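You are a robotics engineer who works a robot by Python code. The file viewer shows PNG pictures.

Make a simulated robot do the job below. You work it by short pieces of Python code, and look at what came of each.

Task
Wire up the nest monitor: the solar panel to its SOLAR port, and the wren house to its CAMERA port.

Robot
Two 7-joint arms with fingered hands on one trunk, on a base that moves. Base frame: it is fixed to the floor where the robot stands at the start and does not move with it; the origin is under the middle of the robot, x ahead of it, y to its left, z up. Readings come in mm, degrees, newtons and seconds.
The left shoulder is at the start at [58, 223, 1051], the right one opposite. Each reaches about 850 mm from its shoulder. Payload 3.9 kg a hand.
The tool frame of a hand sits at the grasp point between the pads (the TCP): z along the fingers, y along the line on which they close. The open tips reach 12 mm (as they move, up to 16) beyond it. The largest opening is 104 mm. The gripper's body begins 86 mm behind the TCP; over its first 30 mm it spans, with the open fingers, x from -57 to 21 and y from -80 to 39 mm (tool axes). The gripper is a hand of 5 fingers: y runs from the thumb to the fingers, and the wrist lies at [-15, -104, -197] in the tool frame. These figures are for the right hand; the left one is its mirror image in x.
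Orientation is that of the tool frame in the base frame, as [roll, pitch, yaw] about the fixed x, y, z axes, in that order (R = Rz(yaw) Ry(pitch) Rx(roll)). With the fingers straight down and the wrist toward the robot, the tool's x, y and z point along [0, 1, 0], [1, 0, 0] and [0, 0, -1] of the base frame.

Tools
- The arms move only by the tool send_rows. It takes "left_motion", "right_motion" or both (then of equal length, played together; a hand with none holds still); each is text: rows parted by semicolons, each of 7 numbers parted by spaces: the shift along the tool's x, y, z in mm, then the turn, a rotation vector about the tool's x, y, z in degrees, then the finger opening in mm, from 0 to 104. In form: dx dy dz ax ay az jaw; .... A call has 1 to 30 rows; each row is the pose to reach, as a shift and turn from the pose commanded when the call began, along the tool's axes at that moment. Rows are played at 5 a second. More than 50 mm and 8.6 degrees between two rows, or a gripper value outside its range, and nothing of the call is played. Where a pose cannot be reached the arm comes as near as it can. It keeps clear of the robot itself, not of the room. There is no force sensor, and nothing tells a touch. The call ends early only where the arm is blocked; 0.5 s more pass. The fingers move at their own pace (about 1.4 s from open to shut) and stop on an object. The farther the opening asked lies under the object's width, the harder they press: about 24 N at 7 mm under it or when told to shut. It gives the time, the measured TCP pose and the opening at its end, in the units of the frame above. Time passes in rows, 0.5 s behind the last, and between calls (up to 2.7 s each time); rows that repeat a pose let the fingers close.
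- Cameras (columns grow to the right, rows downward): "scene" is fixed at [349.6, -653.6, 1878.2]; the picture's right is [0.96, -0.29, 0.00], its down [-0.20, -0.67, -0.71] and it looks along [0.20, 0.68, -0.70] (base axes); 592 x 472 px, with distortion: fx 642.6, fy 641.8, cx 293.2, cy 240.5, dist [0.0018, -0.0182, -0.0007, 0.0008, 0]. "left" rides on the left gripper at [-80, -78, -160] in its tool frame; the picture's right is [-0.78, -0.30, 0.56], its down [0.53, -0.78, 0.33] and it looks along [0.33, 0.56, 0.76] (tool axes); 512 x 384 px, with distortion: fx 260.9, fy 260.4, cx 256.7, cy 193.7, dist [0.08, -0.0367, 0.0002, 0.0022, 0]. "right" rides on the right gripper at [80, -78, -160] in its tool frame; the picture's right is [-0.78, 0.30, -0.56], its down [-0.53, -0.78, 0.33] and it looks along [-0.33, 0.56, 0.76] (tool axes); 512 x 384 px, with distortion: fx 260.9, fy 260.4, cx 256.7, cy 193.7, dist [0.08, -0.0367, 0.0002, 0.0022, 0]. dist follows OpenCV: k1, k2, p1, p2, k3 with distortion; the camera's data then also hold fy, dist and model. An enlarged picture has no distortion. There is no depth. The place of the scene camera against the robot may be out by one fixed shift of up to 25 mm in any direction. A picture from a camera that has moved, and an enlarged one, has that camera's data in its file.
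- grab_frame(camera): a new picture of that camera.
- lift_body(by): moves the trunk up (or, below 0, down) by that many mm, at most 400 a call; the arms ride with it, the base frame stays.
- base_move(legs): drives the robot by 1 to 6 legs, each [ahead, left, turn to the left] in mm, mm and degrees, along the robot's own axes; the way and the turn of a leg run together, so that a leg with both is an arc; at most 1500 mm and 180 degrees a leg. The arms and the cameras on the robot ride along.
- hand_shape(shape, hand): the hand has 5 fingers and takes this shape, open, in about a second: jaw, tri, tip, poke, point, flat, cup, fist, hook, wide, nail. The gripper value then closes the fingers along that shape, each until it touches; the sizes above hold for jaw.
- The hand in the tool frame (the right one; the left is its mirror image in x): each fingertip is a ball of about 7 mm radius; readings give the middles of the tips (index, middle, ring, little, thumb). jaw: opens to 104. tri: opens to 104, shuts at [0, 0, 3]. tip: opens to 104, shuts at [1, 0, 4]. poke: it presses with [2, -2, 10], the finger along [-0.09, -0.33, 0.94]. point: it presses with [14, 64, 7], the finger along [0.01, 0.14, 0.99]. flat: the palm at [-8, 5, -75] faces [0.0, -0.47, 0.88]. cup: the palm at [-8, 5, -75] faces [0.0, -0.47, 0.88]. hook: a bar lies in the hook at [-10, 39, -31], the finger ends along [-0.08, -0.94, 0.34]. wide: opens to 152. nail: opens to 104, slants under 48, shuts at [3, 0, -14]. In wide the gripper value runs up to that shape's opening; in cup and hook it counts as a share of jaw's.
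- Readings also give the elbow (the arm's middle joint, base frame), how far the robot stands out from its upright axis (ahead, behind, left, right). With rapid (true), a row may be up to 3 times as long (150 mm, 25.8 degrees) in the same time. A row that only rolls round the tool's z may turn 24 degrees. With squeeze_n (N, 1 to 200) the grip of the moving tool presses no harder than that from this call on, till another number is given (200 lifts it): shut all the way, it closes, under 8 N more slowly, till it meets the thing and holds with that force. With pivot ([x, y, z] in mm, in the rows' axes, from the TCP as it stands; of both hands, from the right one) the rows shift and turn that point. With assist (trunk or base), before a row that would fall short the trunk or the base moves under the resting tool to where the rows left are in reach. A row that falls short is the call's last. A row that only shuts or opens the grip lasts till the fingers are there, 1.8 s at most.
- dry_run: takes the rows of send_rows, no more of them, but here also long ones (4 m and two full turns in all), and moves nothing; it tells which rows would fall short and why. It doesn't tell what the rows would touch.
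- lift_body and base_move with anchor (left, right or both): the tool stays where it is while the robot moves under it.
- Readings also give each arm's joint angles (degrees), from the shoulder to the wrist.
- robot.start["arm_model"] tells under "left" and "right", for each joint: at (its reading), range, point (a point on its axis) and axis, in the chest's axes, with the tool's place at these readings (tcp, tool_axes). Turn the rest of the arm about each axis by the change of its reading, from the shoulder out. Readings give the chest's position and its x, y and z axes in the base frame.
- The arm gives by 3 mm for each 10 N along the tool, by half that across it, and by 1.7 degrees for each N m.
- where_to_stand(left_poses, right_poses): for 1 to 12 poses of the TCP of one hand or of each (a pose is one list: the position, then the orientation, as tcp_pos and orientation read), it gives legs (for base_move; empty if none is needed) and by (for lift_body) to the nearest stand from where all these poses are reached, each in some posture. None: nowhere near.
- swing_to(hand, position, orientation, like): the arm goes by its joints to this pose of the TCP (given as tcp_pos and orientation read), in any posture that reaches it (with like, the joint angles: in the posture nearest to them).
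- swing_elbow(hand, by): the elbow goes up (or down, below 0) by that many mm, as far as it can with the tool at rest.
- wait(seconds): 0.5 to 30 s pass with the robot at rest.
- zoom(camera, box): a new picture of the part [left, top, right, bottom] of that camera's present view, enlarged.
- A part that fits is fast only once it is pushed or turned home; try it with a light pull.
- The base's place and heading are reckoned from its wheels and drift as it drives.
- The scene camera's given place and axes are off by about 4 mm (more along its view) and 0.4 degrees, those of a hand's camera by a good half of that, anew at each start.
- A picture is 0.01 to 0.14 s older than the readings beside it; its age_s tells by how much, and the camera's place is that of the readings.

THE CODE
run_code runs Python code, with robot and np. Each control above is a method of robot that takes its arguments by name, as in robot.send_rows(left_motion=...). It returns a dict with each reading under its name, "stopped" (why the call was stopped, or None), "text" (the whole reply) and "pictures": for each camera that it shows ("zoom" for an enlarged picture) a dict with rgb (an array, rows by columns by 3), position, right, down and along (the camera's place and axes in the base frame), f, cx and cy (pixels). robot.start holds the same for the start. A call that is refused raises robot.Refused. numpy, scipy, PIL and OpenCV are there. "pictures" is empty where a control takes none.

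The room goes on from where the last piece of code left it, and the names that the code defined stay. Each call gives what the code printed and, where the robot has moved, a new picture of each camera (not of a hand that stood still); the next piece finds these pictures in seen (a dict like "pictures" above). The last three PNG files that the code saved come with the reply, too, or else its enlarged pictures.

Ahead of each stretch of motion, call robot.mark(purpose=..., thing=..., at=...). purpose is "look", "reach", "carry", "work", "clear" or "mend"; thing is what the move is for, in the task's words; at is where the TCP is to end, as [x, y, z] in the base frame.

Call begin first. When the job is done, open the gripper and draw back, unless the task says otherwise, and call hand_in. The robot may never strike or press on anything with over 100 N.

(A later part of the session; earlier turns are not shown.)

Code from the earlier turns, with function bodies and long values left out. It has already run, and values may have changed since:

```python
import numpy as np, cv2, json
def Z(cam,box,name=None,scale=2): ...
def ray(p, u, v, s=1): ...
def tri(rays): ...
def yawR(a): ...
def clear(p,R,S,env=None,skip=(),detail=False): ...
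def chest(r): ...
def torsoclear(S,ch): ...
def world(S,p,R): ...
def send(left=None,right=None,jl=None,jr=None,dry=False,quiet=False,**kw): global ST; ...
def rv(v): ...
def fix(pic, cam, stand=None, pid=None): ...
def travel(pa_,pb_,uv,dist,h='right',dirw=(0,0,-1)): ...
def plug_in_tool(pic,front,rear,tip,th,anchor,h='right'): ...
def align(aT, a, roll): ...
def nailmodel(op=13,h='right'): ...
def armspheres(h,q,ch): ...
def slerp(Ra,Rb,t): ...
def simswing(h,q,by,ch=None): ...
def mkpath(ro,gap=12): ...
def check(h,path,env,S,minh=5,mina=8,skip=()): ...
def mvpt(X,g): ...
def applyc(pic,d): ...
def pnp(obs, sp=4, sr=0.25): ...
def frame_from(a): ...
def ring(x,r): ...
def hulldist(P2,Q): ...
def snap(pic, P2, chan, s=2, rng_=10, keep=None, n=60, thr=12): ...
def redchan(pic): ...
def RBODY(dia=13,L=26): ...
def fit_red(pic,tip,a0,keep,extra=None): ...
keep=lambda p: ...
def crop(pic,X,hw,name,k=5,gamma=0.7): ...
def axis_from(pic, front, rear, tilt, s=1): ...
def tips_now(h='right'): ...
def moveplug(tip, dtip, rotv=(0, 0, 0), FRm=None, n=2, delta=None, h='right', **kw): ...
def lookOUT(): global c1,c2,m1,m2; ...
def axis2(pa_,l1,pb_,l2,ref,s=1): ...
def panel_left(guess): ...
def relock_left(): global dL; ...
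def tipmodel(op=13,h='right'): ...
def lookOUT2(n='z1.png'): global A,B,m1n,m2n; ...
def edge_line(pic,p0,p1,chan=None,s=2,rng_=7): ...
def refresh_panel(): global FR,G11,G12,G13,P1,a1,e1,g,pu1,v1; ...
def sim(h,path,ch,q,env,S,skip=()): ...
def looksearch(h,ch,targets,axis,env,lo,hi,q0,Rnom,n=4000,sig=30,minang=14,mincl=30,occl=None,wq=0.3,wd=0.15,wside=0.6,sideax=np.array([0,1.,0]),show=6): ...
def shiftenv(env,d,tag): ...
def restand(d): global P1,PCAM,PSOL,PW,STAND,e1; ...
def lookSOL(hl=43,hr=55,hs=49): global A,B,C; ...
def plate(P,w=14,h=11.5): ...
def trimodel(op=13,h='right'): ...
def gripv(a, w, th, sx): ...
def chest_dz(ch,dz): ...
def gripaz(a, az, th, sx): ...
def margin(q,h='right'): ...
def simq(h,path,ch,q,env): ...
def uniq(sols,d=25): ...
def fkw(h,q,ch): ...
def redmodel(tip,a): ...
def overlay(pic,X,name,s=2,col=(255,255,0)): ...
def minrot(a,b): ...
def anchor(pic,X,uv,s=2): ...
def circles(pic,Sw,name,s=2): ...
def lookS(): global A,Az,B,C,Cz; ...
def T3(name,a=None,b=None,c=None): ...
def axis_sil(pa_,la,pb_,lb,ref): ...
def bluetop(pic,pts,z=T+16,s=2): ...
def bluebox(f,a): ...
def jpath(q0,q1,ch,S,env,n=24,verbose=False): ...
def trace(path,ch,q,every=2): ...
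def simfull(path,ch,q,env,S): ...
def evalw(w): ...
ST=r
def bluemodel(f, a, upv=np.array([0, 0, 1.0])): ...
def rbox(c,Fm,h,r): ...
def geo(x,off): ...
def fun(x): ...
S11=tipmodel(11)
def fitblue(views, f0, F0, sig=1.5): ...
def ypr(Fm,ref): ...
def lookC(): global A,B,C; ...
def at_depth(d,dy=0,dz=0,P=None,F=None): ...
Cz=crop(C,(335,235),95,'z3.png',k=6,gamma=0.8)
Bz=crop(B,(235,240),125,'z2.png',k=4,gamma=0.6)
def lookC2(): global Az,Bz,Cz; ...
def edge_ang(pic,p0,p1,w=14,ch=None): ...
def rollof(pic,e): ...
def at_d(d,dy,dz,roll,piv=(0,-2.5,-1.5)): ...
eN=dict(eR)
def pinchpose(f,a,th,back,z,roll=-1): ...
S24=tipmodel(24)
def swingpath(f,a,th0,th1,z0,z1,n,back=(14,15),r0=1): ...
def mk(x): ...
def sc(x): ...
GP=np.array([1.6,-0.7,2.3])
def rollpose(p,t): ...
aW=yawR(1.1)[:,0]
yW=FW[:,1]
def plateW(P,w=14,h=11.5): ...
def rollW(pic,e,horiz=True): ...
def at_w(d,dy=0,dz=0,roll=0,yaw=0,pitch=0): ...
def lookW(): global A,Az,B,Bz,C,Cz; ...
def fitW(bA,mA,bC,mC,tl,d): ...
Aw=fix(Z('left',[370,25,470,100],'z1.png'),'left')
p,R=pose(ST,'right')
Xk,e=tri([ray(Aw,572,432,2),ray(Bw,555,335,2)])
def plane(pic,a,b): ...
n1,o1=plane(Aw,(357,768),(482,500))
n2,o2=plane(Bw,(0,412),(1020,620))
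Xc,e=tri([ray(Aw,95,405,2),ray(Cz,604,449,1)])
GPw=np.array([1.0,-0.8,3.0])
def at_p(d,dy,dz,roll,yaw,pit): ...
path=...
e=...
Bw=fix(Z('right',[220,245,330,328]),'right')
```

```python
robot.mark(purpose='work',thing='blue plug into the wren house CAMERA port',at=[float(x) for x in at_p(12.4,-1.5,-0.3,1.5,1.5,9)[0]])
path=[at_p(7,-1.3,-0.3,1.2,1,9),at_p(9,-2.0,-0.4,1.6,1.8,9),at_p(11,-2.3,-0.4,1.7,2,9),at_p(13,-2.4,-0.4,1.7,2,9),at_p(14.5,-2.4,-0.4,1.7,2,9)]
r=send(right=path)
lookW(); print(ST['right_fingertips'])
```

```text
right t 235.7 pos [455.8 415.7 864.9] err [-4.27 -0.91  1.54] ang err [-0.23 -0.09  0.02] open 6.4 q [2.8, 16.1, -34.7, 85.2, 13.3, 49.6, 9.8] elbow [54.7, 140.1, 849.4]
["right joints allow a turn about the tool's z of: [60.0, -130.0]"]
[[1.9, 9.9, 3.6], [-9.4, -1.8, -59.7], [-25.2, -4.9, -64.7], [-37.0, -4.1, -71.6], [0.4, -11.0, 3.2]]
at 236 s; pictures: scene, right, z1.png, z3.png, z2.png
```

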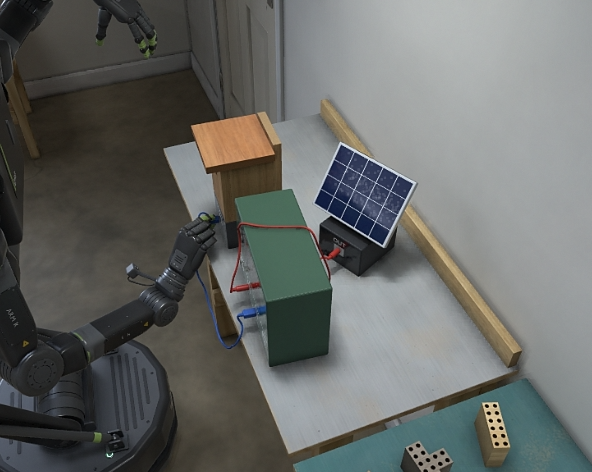

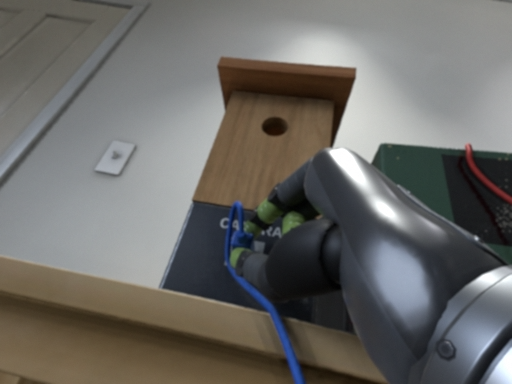

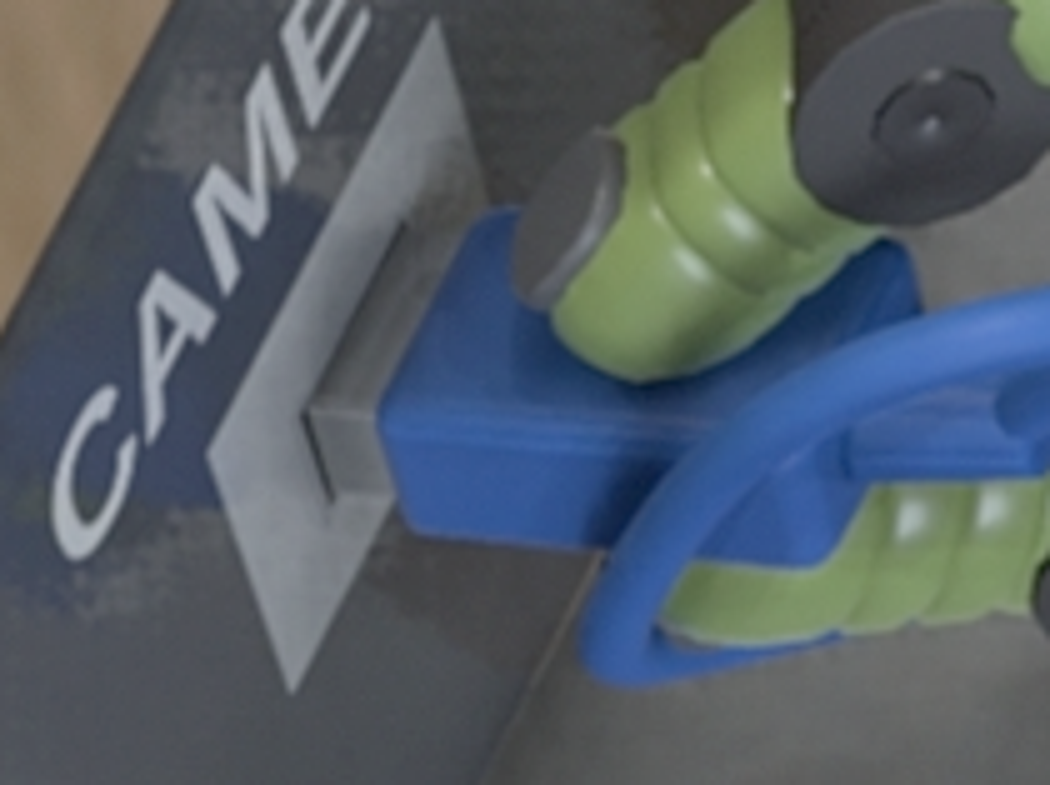

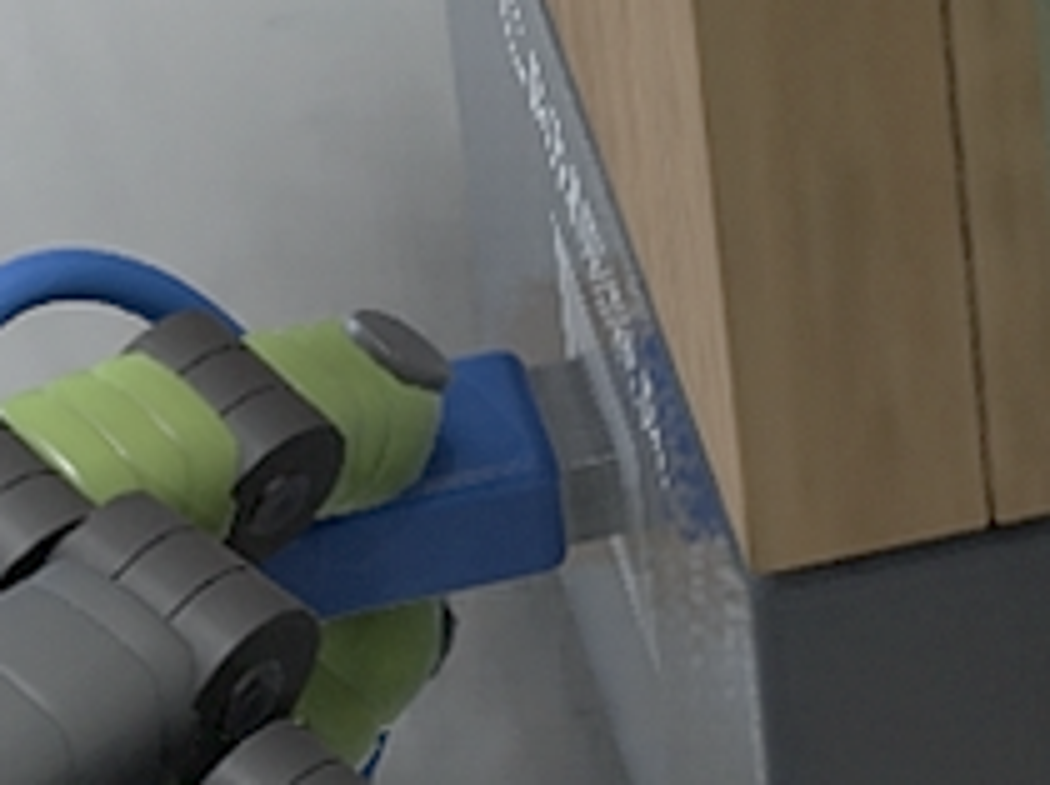

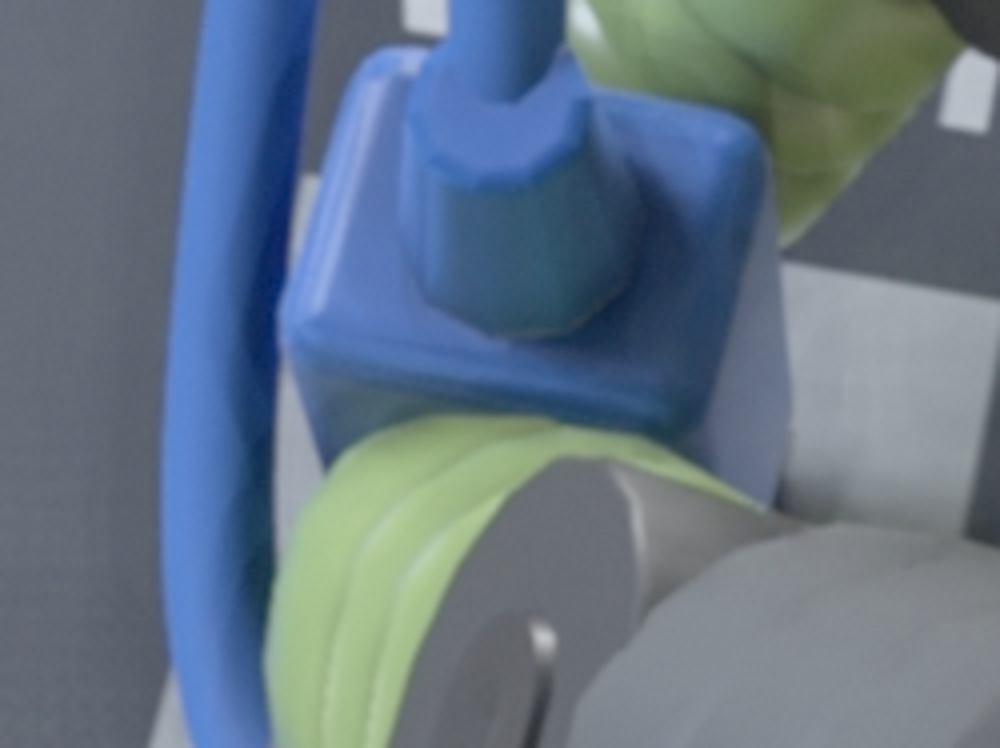

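```python
f,Fm=fitW([(510,207),(482,216),(430,310),(379,410),(381,440),(403,518),(423,534),(590,551),(700,561),(805,569)],[(412,224),(465,230),(338,492),(392,498)],
 [(452,360),(503,351),(521,361),(555,455),(566,549),(552,567),(440,591),(325,616)],[(533,366),(575,358),(570,542),(615,534)],(207,454),8.4)
for nm,a,b,ch,hz in (('rear top',(600,89),(725,111),(0,-1,1),True),('plate top',(800,262),(985,297),None,True),('left',(345,95),(290,300),(-1,0,1),False)):
    e=edge_ang(Bz,a,b,ch=ch); print(nm,np.round(e),rollW(Bz,e,hz))
```

```text
rms 1.17 sd [0.3 0.2 0.3 1.7 0.6 0.4] shifts [-0.1 -0.  -0.   0.4  0.1  0.1]
front rel [-5.1   0.03  0.51] tip rel [8.29 0.11 0.02] ypr [0.3 2.1 0.4]
rear top [[601.  85.]
 [726. 108.]] 0.3
plate top [[800. 264.]
 [985. 298.]] 0.2
left [[341.  94.]
 [288. 299.]] -0.4
at 236 s; pictures: none, as the robot has not moved
```

```python
path=[at_p(14.7,-2.2,-1.2,1.7,2,9),at_p(15.5,-2.1,-1.8,1.7,2,9),at_p(16.5,-2.1,-1.9,1.7,2,9),at_p(17.3,-2.1,-1.9,1.7,2,9)]
r=send(right=path)
lookW(); print(ST['right_fingertips'])
```

```text
right t 236.8 pos [458.5 417.2 863.6] err [-4.37  0.24  1.74] ang err [-0.11 -0.24  0.1 ] open 6.4 q [3.4, 15.8, -34.7, 84.2, 13.2, 50.1, 9.9] elbow [59.2, 142.6, 851.0]
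["right joints allow a turn about the tool's z of: [60.0, -130.0]"]
[[1.9, 9.9, 3.6], [-9.4, -1.8, -59.7], [-25.2, -4.9, -64.7], [-37.0, -4.1, -71.6], [0.4, -11.0, 3.2]]
at 237 s; pictures: scene, right, z1.png, z3.png, z2.png
```

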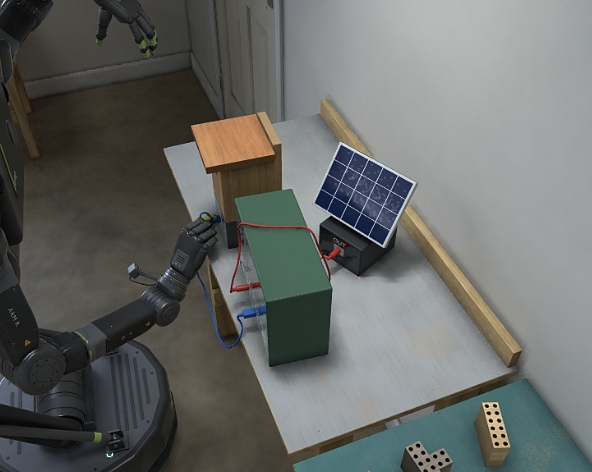

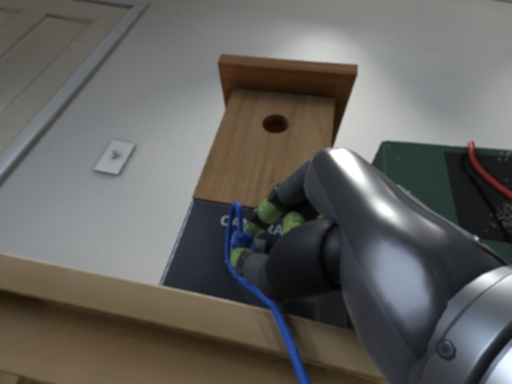

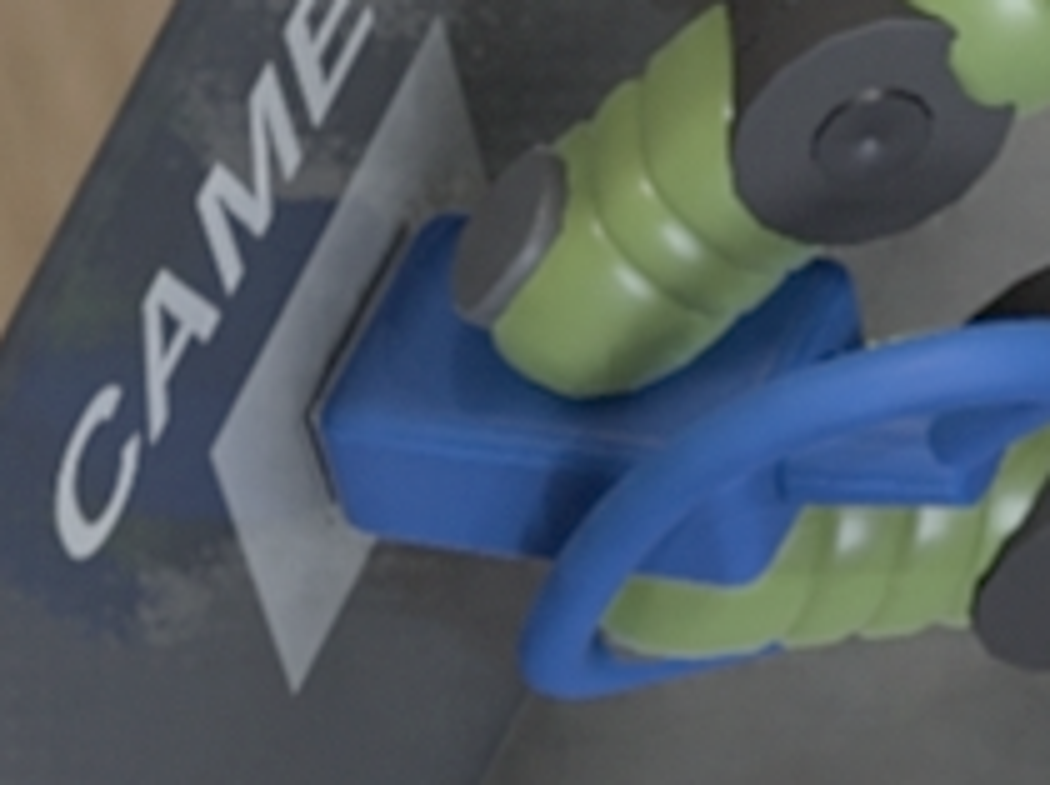

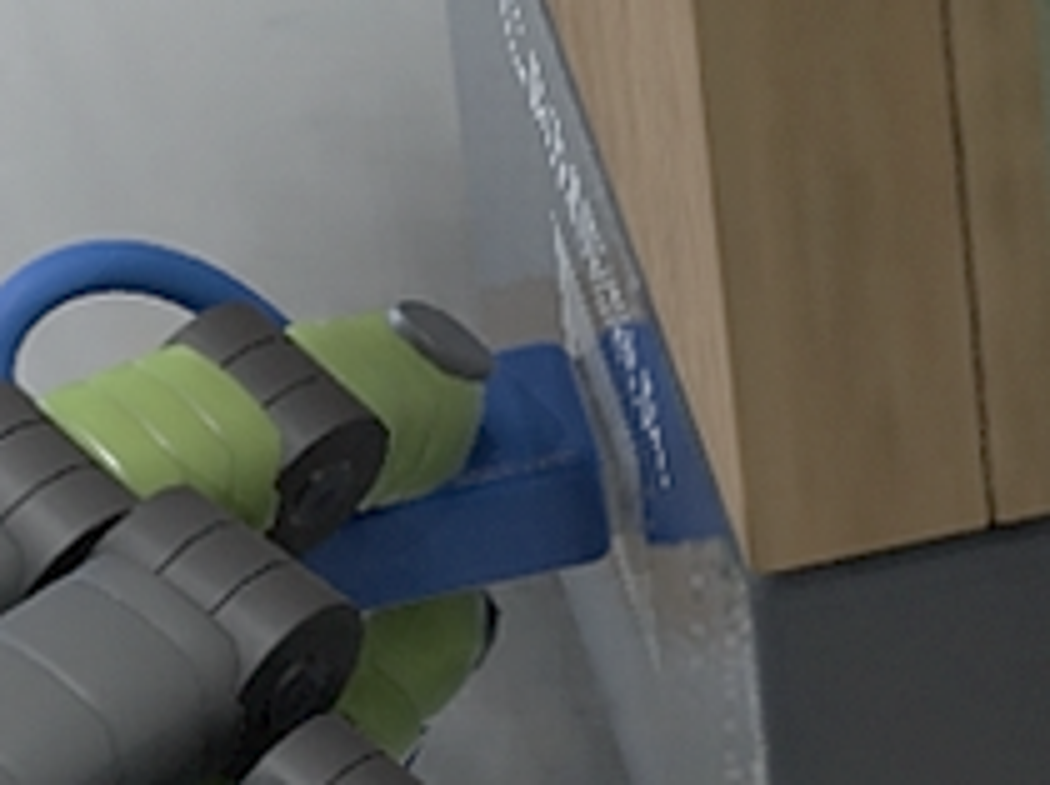

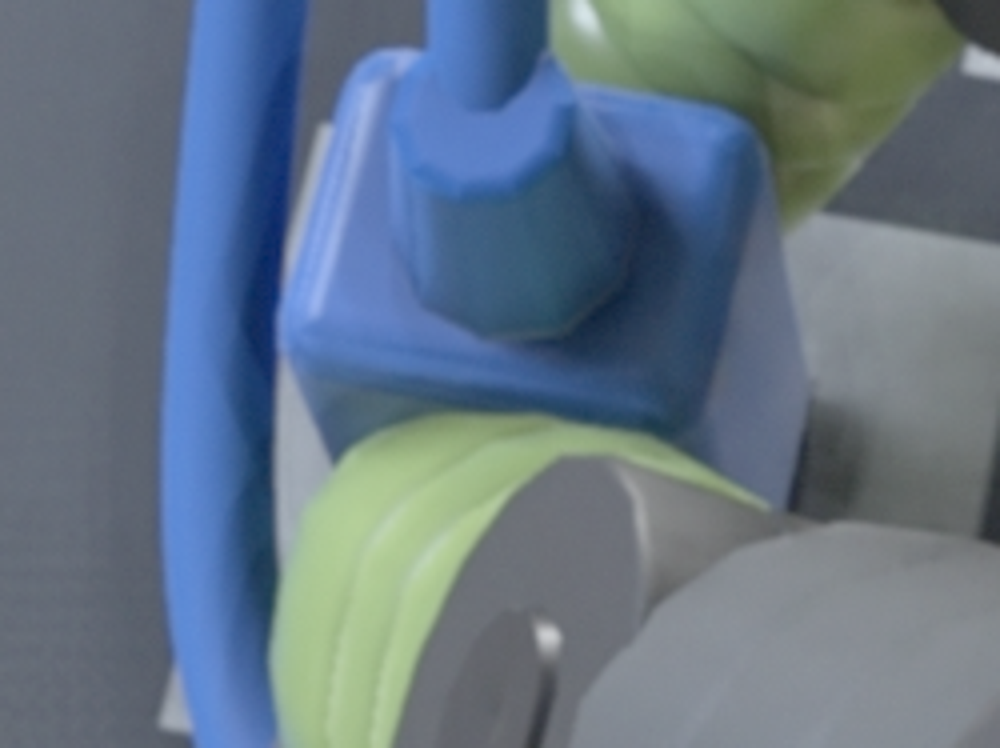

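```python
path=[at_p(18.2,-2.3,-2.0,1.7,2,9),at_p(19.2,-2.4,-2.1,1.7,2,9),at_p(20.2,-2.4,-2.1,1.7,2,9)]
r=send(right=path)
lookW(); print(ST['right_fingertips'])
```

```text
right t 237.6 pos [460.4 416.9 862.7] err [-5.37  0.18  1.04] ang err [-0.05 -0.32  0.08] open 6.4 q [3.8, 15.7, -34.8, 83.7, 13.2, 50.3, 10.2] elbow [61.2, 143.8, 850.4]
["right joints allow a turn about the tool's z of: [60.0, -130.0]"]
[[1.9, 9.9, 3.6], [-9.4, -1.8, -59.7], [-25.2, -4.9, -64.7], [-37.0, -4.1, -71.6], [0.4, -11.0, 3.2]]
at 238 s; pictures: scene, z1.png, z3.png, z2.png
```

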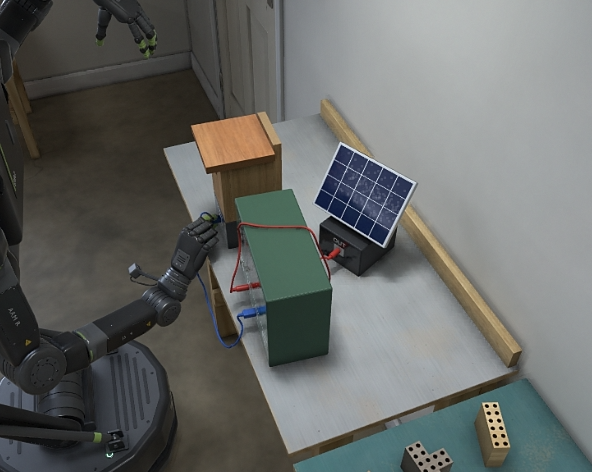

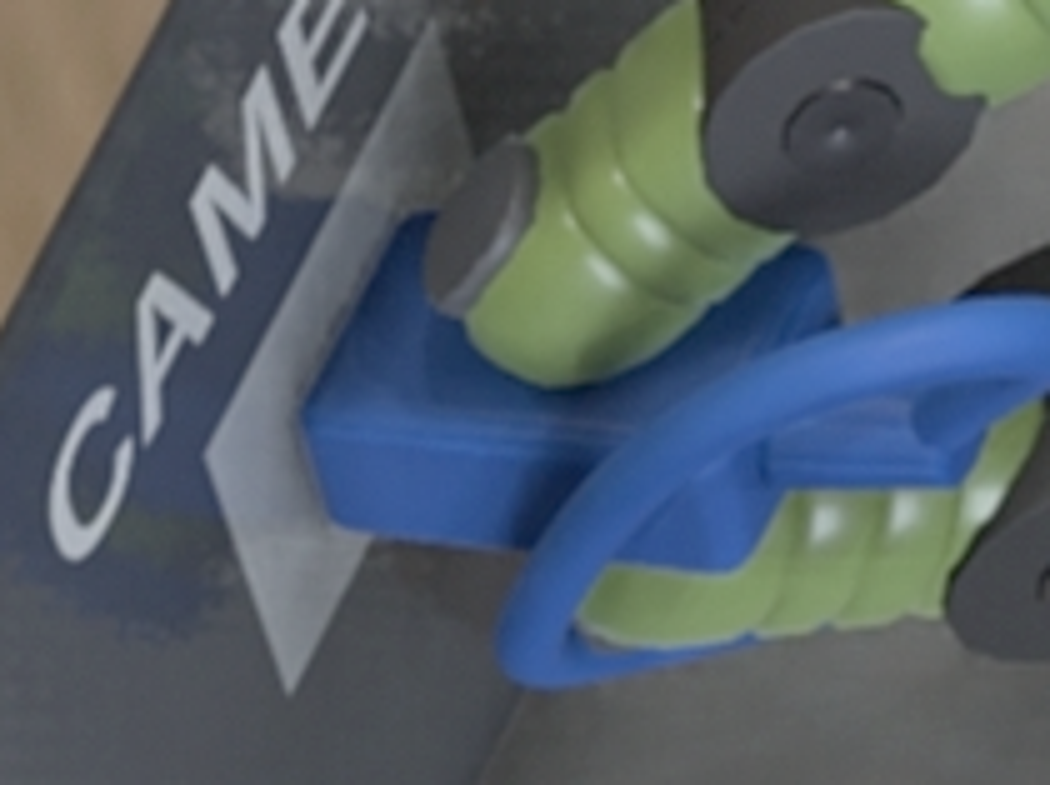

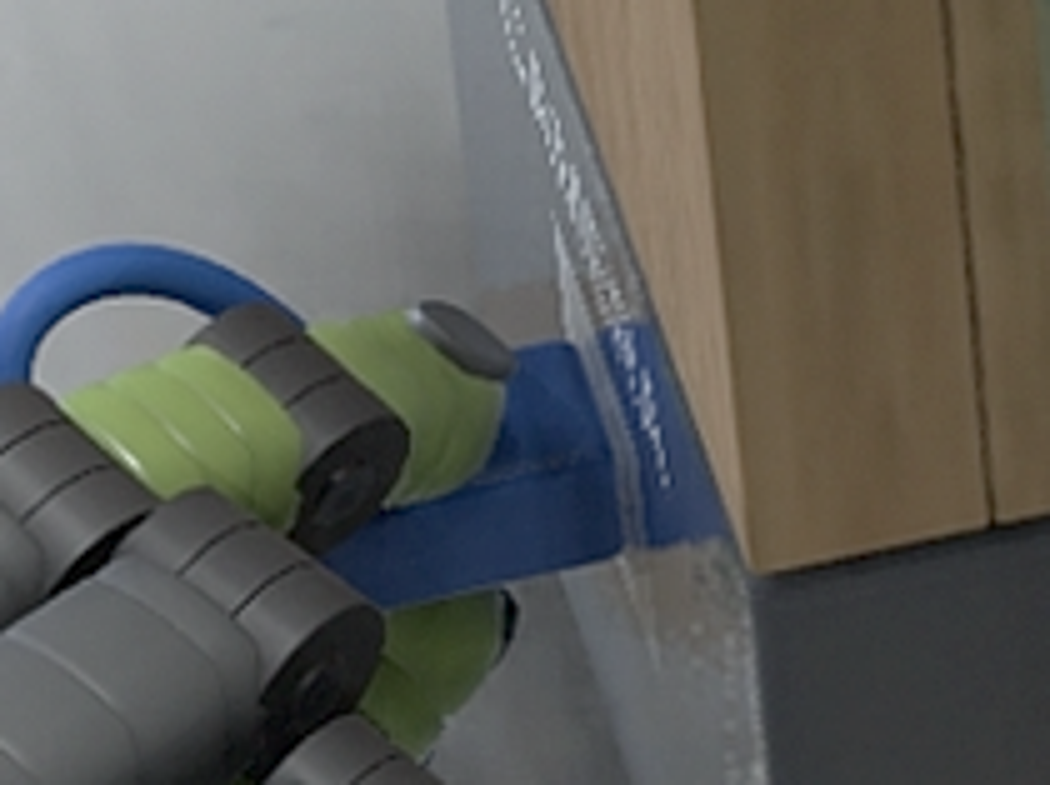

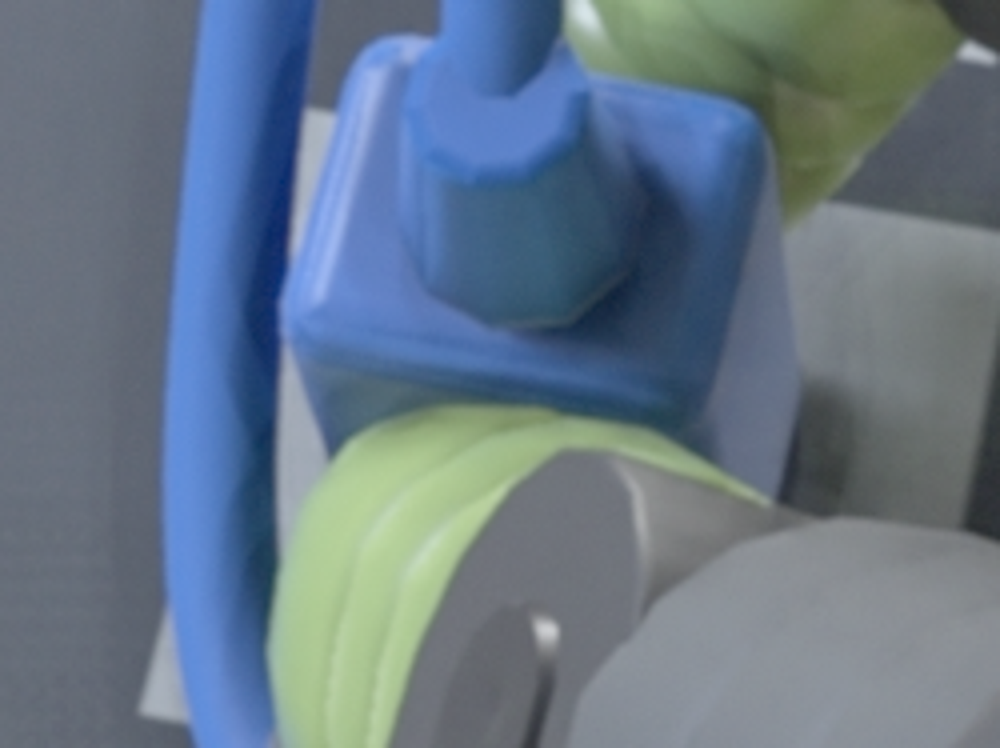

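```python
f,Fm=fitW([(432,211),(405,219),(352,315),(302,410),(305,440),(325,513),(345,529),(520,550),(620,563),(728,572)],None,
 [(515,349),(560,341),(577,350),(612,445),(622,540),(608,558),(500,583),(390,608)],None,(204,456),13)
path=[at_p(20.8,-2.4,-2.1,1.7,2,9),at_p(17.5,-2.2,-1.3,1.7,2,9),at_p(14.3,-2.0,-0.5,1.7,2,9),at_p(12.4,-1.9,-0.1,1.7,2,9)]
r=send(right=path)
lookW(); print(ST['right_fingertips'])
```

```text
rms 1.44 sd [0.3 0.3 0.4 2.2 1.1 0.7] shifts [-0.1 -0.  -0.   0.3  0.1  0.1]
front rel [-0.59  0.07  0.07] tip rel [12.81  0.07 -0.22] ypr [0.  1.3 0.4]
right t 238.6 pos [458.  416.6 865.8] err [ 0.04 -0.47  2.14] ang err [-0.15 -0.03  0.02] open 5.7 q [2.9, 15.9, -34.6, 84.9, 13.3, 49.6, 9.6] elbow [53.7, 141.8, 848.0]
["right joints allow a turn about the tool's z of: [60.0, -130.0]"]
[[0.7, 11.2, 3.9], [-9.4, -1.8, -59.7], [-25.2, -4.9, -64.7], [-37.0, -4.1, -71.6], [-0.4, -11.6, 3.8]]
at 239 s; pictures: scene, z1.png, z3.png, z2.png
```

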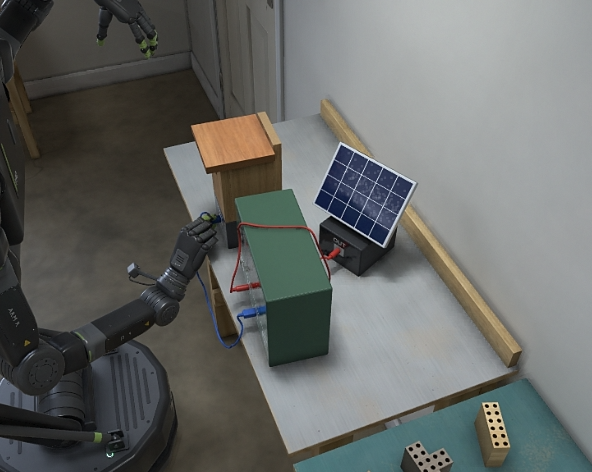

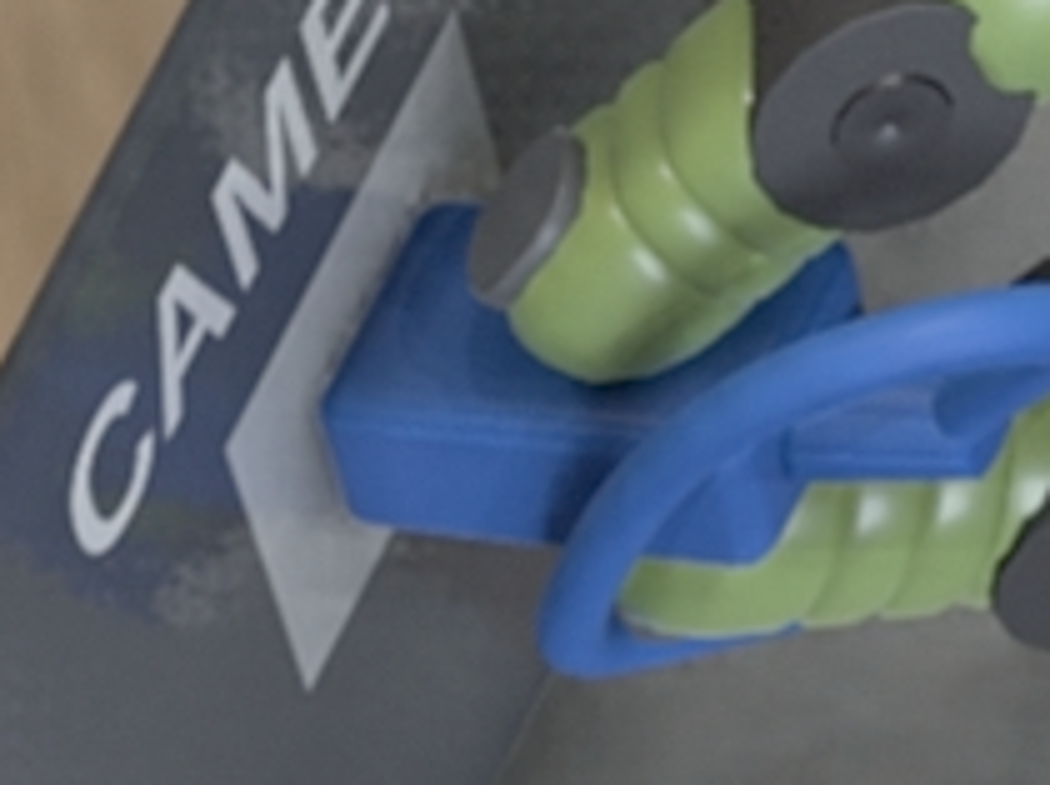

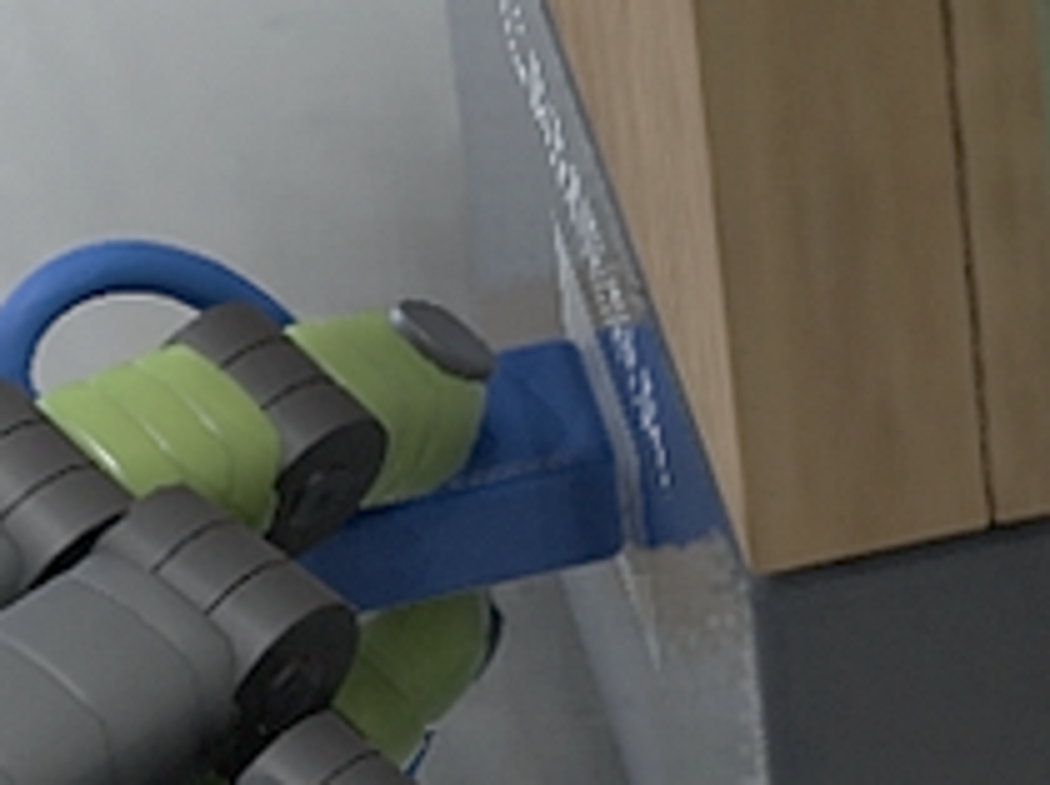

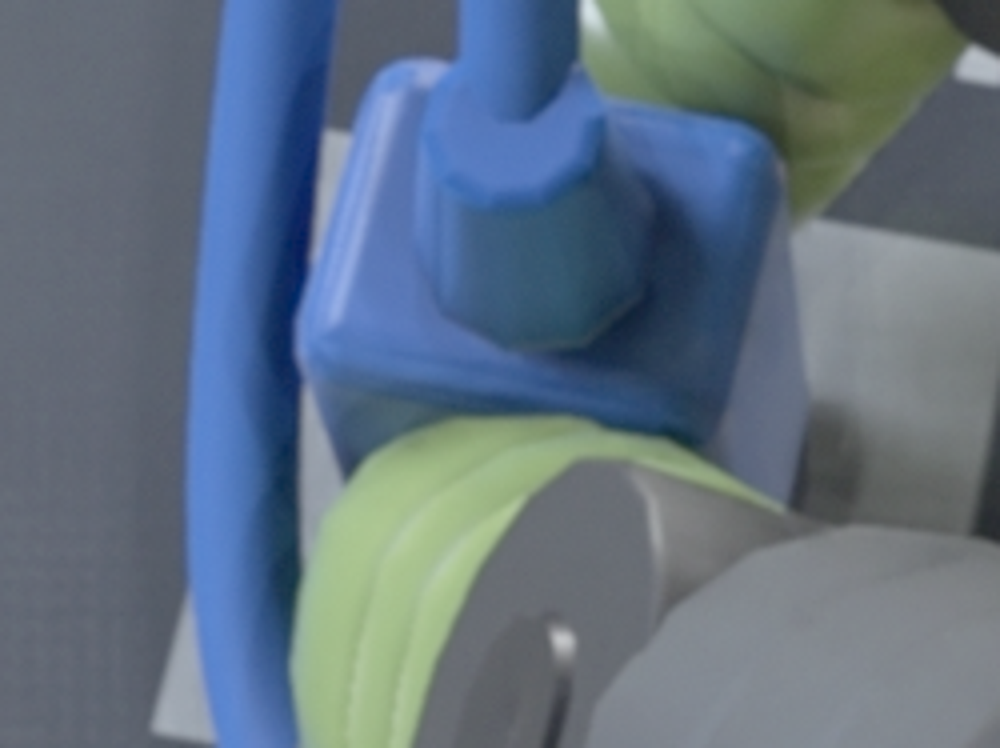

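```python
pc,Rc=at_p(13.5,-1.9,-0.3,1.7,2,9); zt=Rc[:,2]
path=[(pc,Rc),(pc,Rc),(pc+[-3,-4,0],Rc),(pc+[-10,-13,1],Rc),(pc+[-24,-24,4],Rc),(pc+[-45,-34,13],Rc),(pc+[-68,-42,26],Rc),(pc+[-85,-47,36],Rc),(pc+[-90,-48,39],Rc),(pc+[-90,-48,39],Rc)]
jr=[12,18,18,18,22,38,60,84,104,104]
check('right',path[2:],eN,S24,minh=0); print(clear(*path[-1],tipmodel(104),eN),torsoclear(world(tipmodel(104),*path[-1]),chest(ST)))
robot.mark(purpose='clear',thing='blue plug in the wren house CAMERA port',at=[float(x) for x in path[-1][0]])
r=send(right=path[:5],jr=jr[:5])
lookW(); print(ST['right_fingertips'])
```

```text
check right True n 8 ik True hand (7.7, 'wren', [1.0, 18.0, 4.0], 0) arm (88.6, 'table', 0) margin 38 torso 68.0 q_end [-14.  26. -30. 106.  15.  48.   7.] elbow [-32.  87. 877.]
(57.9, 'table', [0.0, -60.0, 2.0]) 44.8
right t 240.4 pos [434.7 393.2 869.7] err [-0.36  0.11  2.24] ang err [-0.21  0.05  0.03] open 19.8 q [-1.5, 19.8, -33.0, 90.4, 14.0, 49.7, 10.0] elbow [30.8, 120.5, 856.1]
["right joints allow a turn about the tool's z of: [60.0, -130.0]"]
[[0.3, 17.7, 3.8], [-9.3, -3.8, -46.6], [-24.4, -7.2, -54.7], [-35.8, -7.8, -61.7], [-0.3, -19.8, 4.0]]
at 241 s; pictures: scene, right, z1.png, z3.png, z2.png
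```

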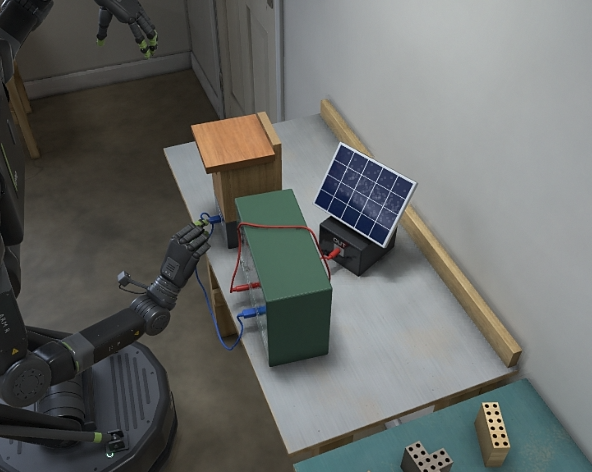

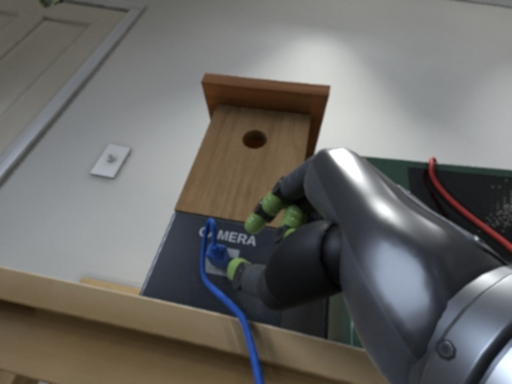

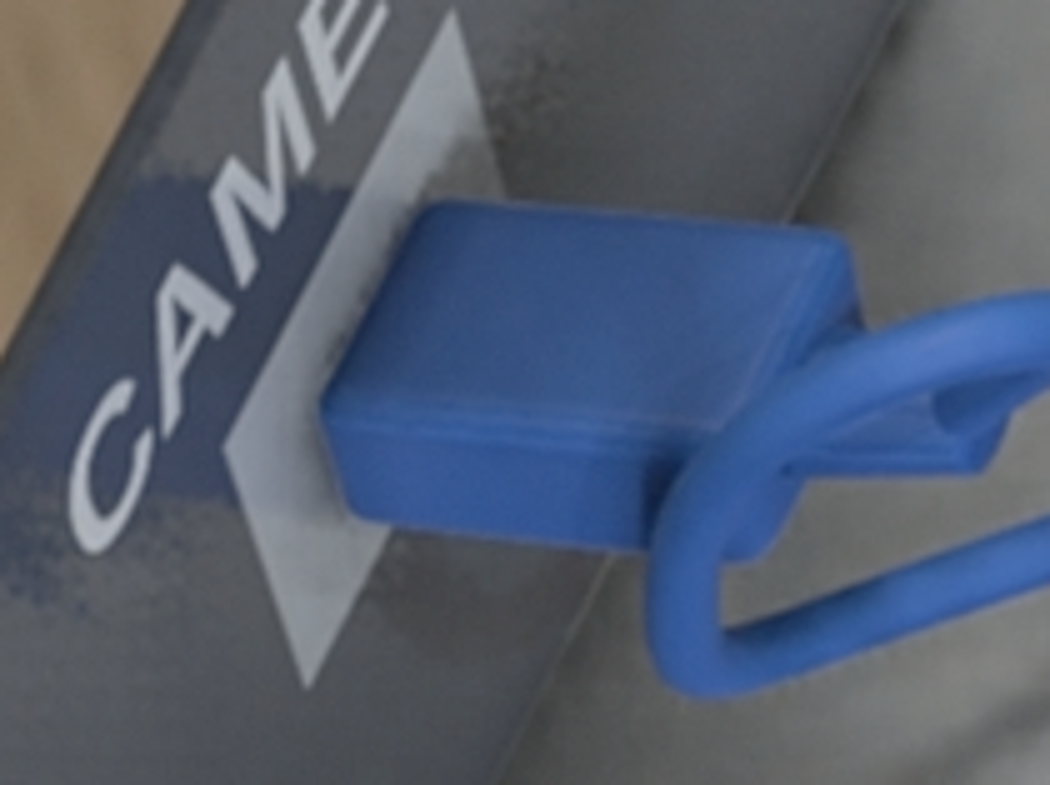

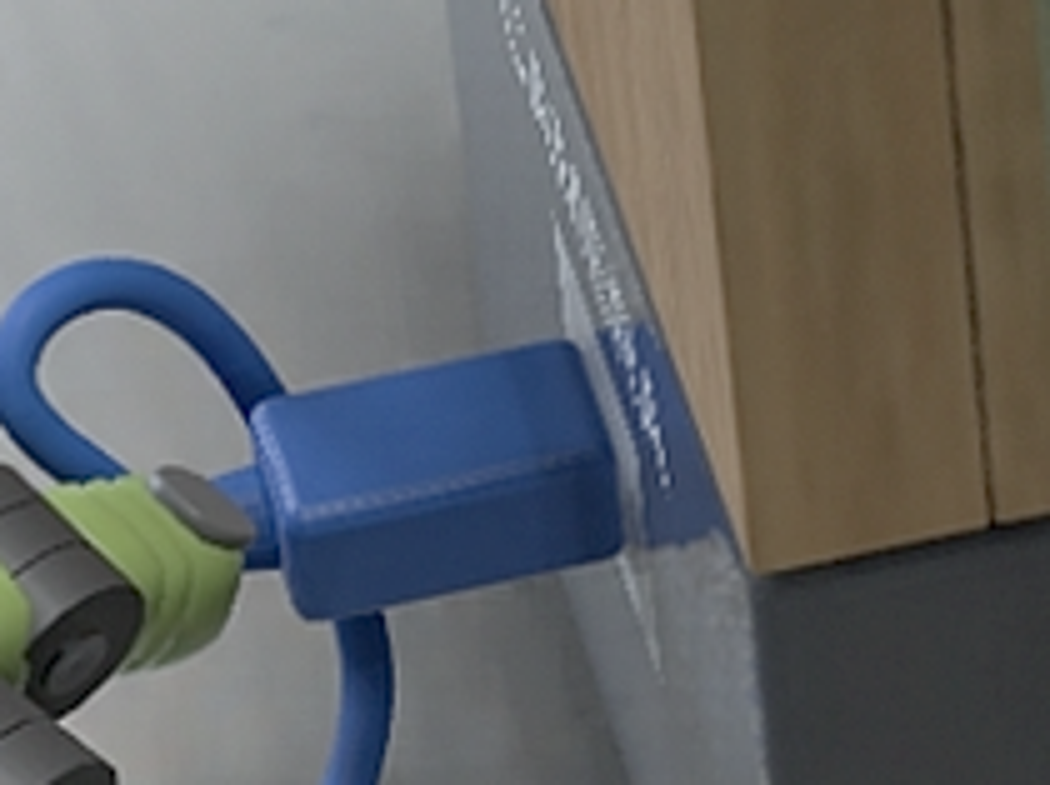

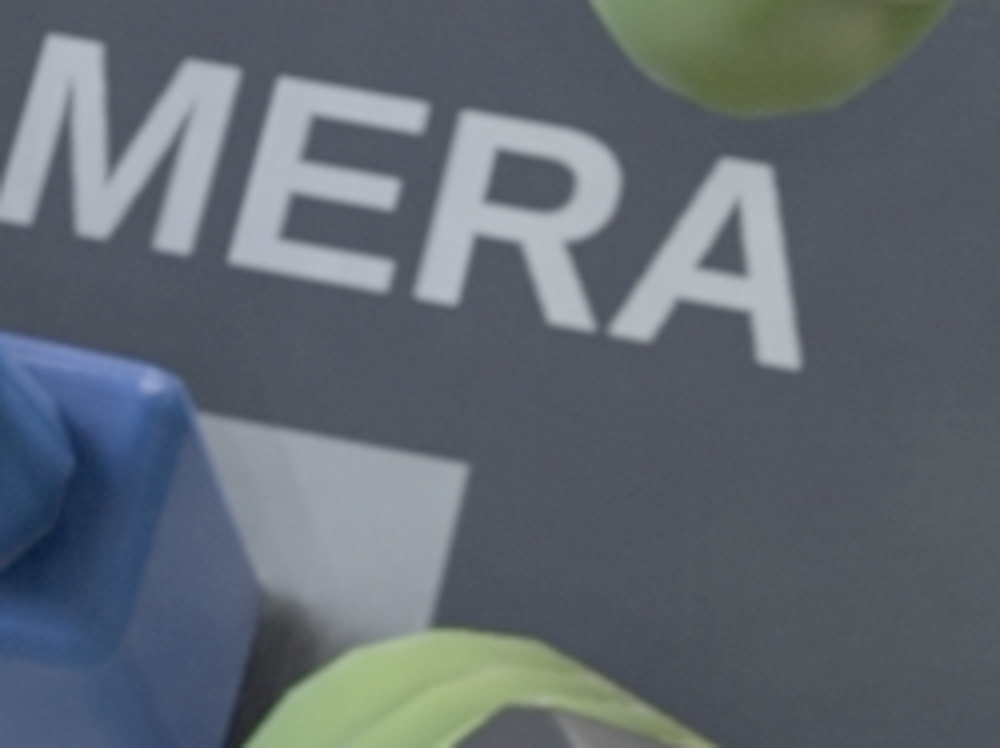

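```python
r=send(right=path[5:],jr=[28,52,80,104,104])
a1=Z('scene',[200,265,298,343],'z1.png'); a2=Z('scene',[290,215,388,293],'z2.png'); a3=Z('scene',[150,90,450,330],'z3.png')
```

```text
right t 242.1 pos [369.7 368.2 904.2] err [ 0.64 -0.89  1.74] ang err [-0.21  0.05  0.13] open 91.7 q [-13.9, 26.2, -29.6, 106.6, 15.1, 47.0, 7.2] elbow [-34.4, 87.4, 875.2]
["right joints allow a turn about the tool's z of: [60.0, -120.0]"]
at 242 s; pictures: scene, right, z1.png, z2.png, z3.png
```

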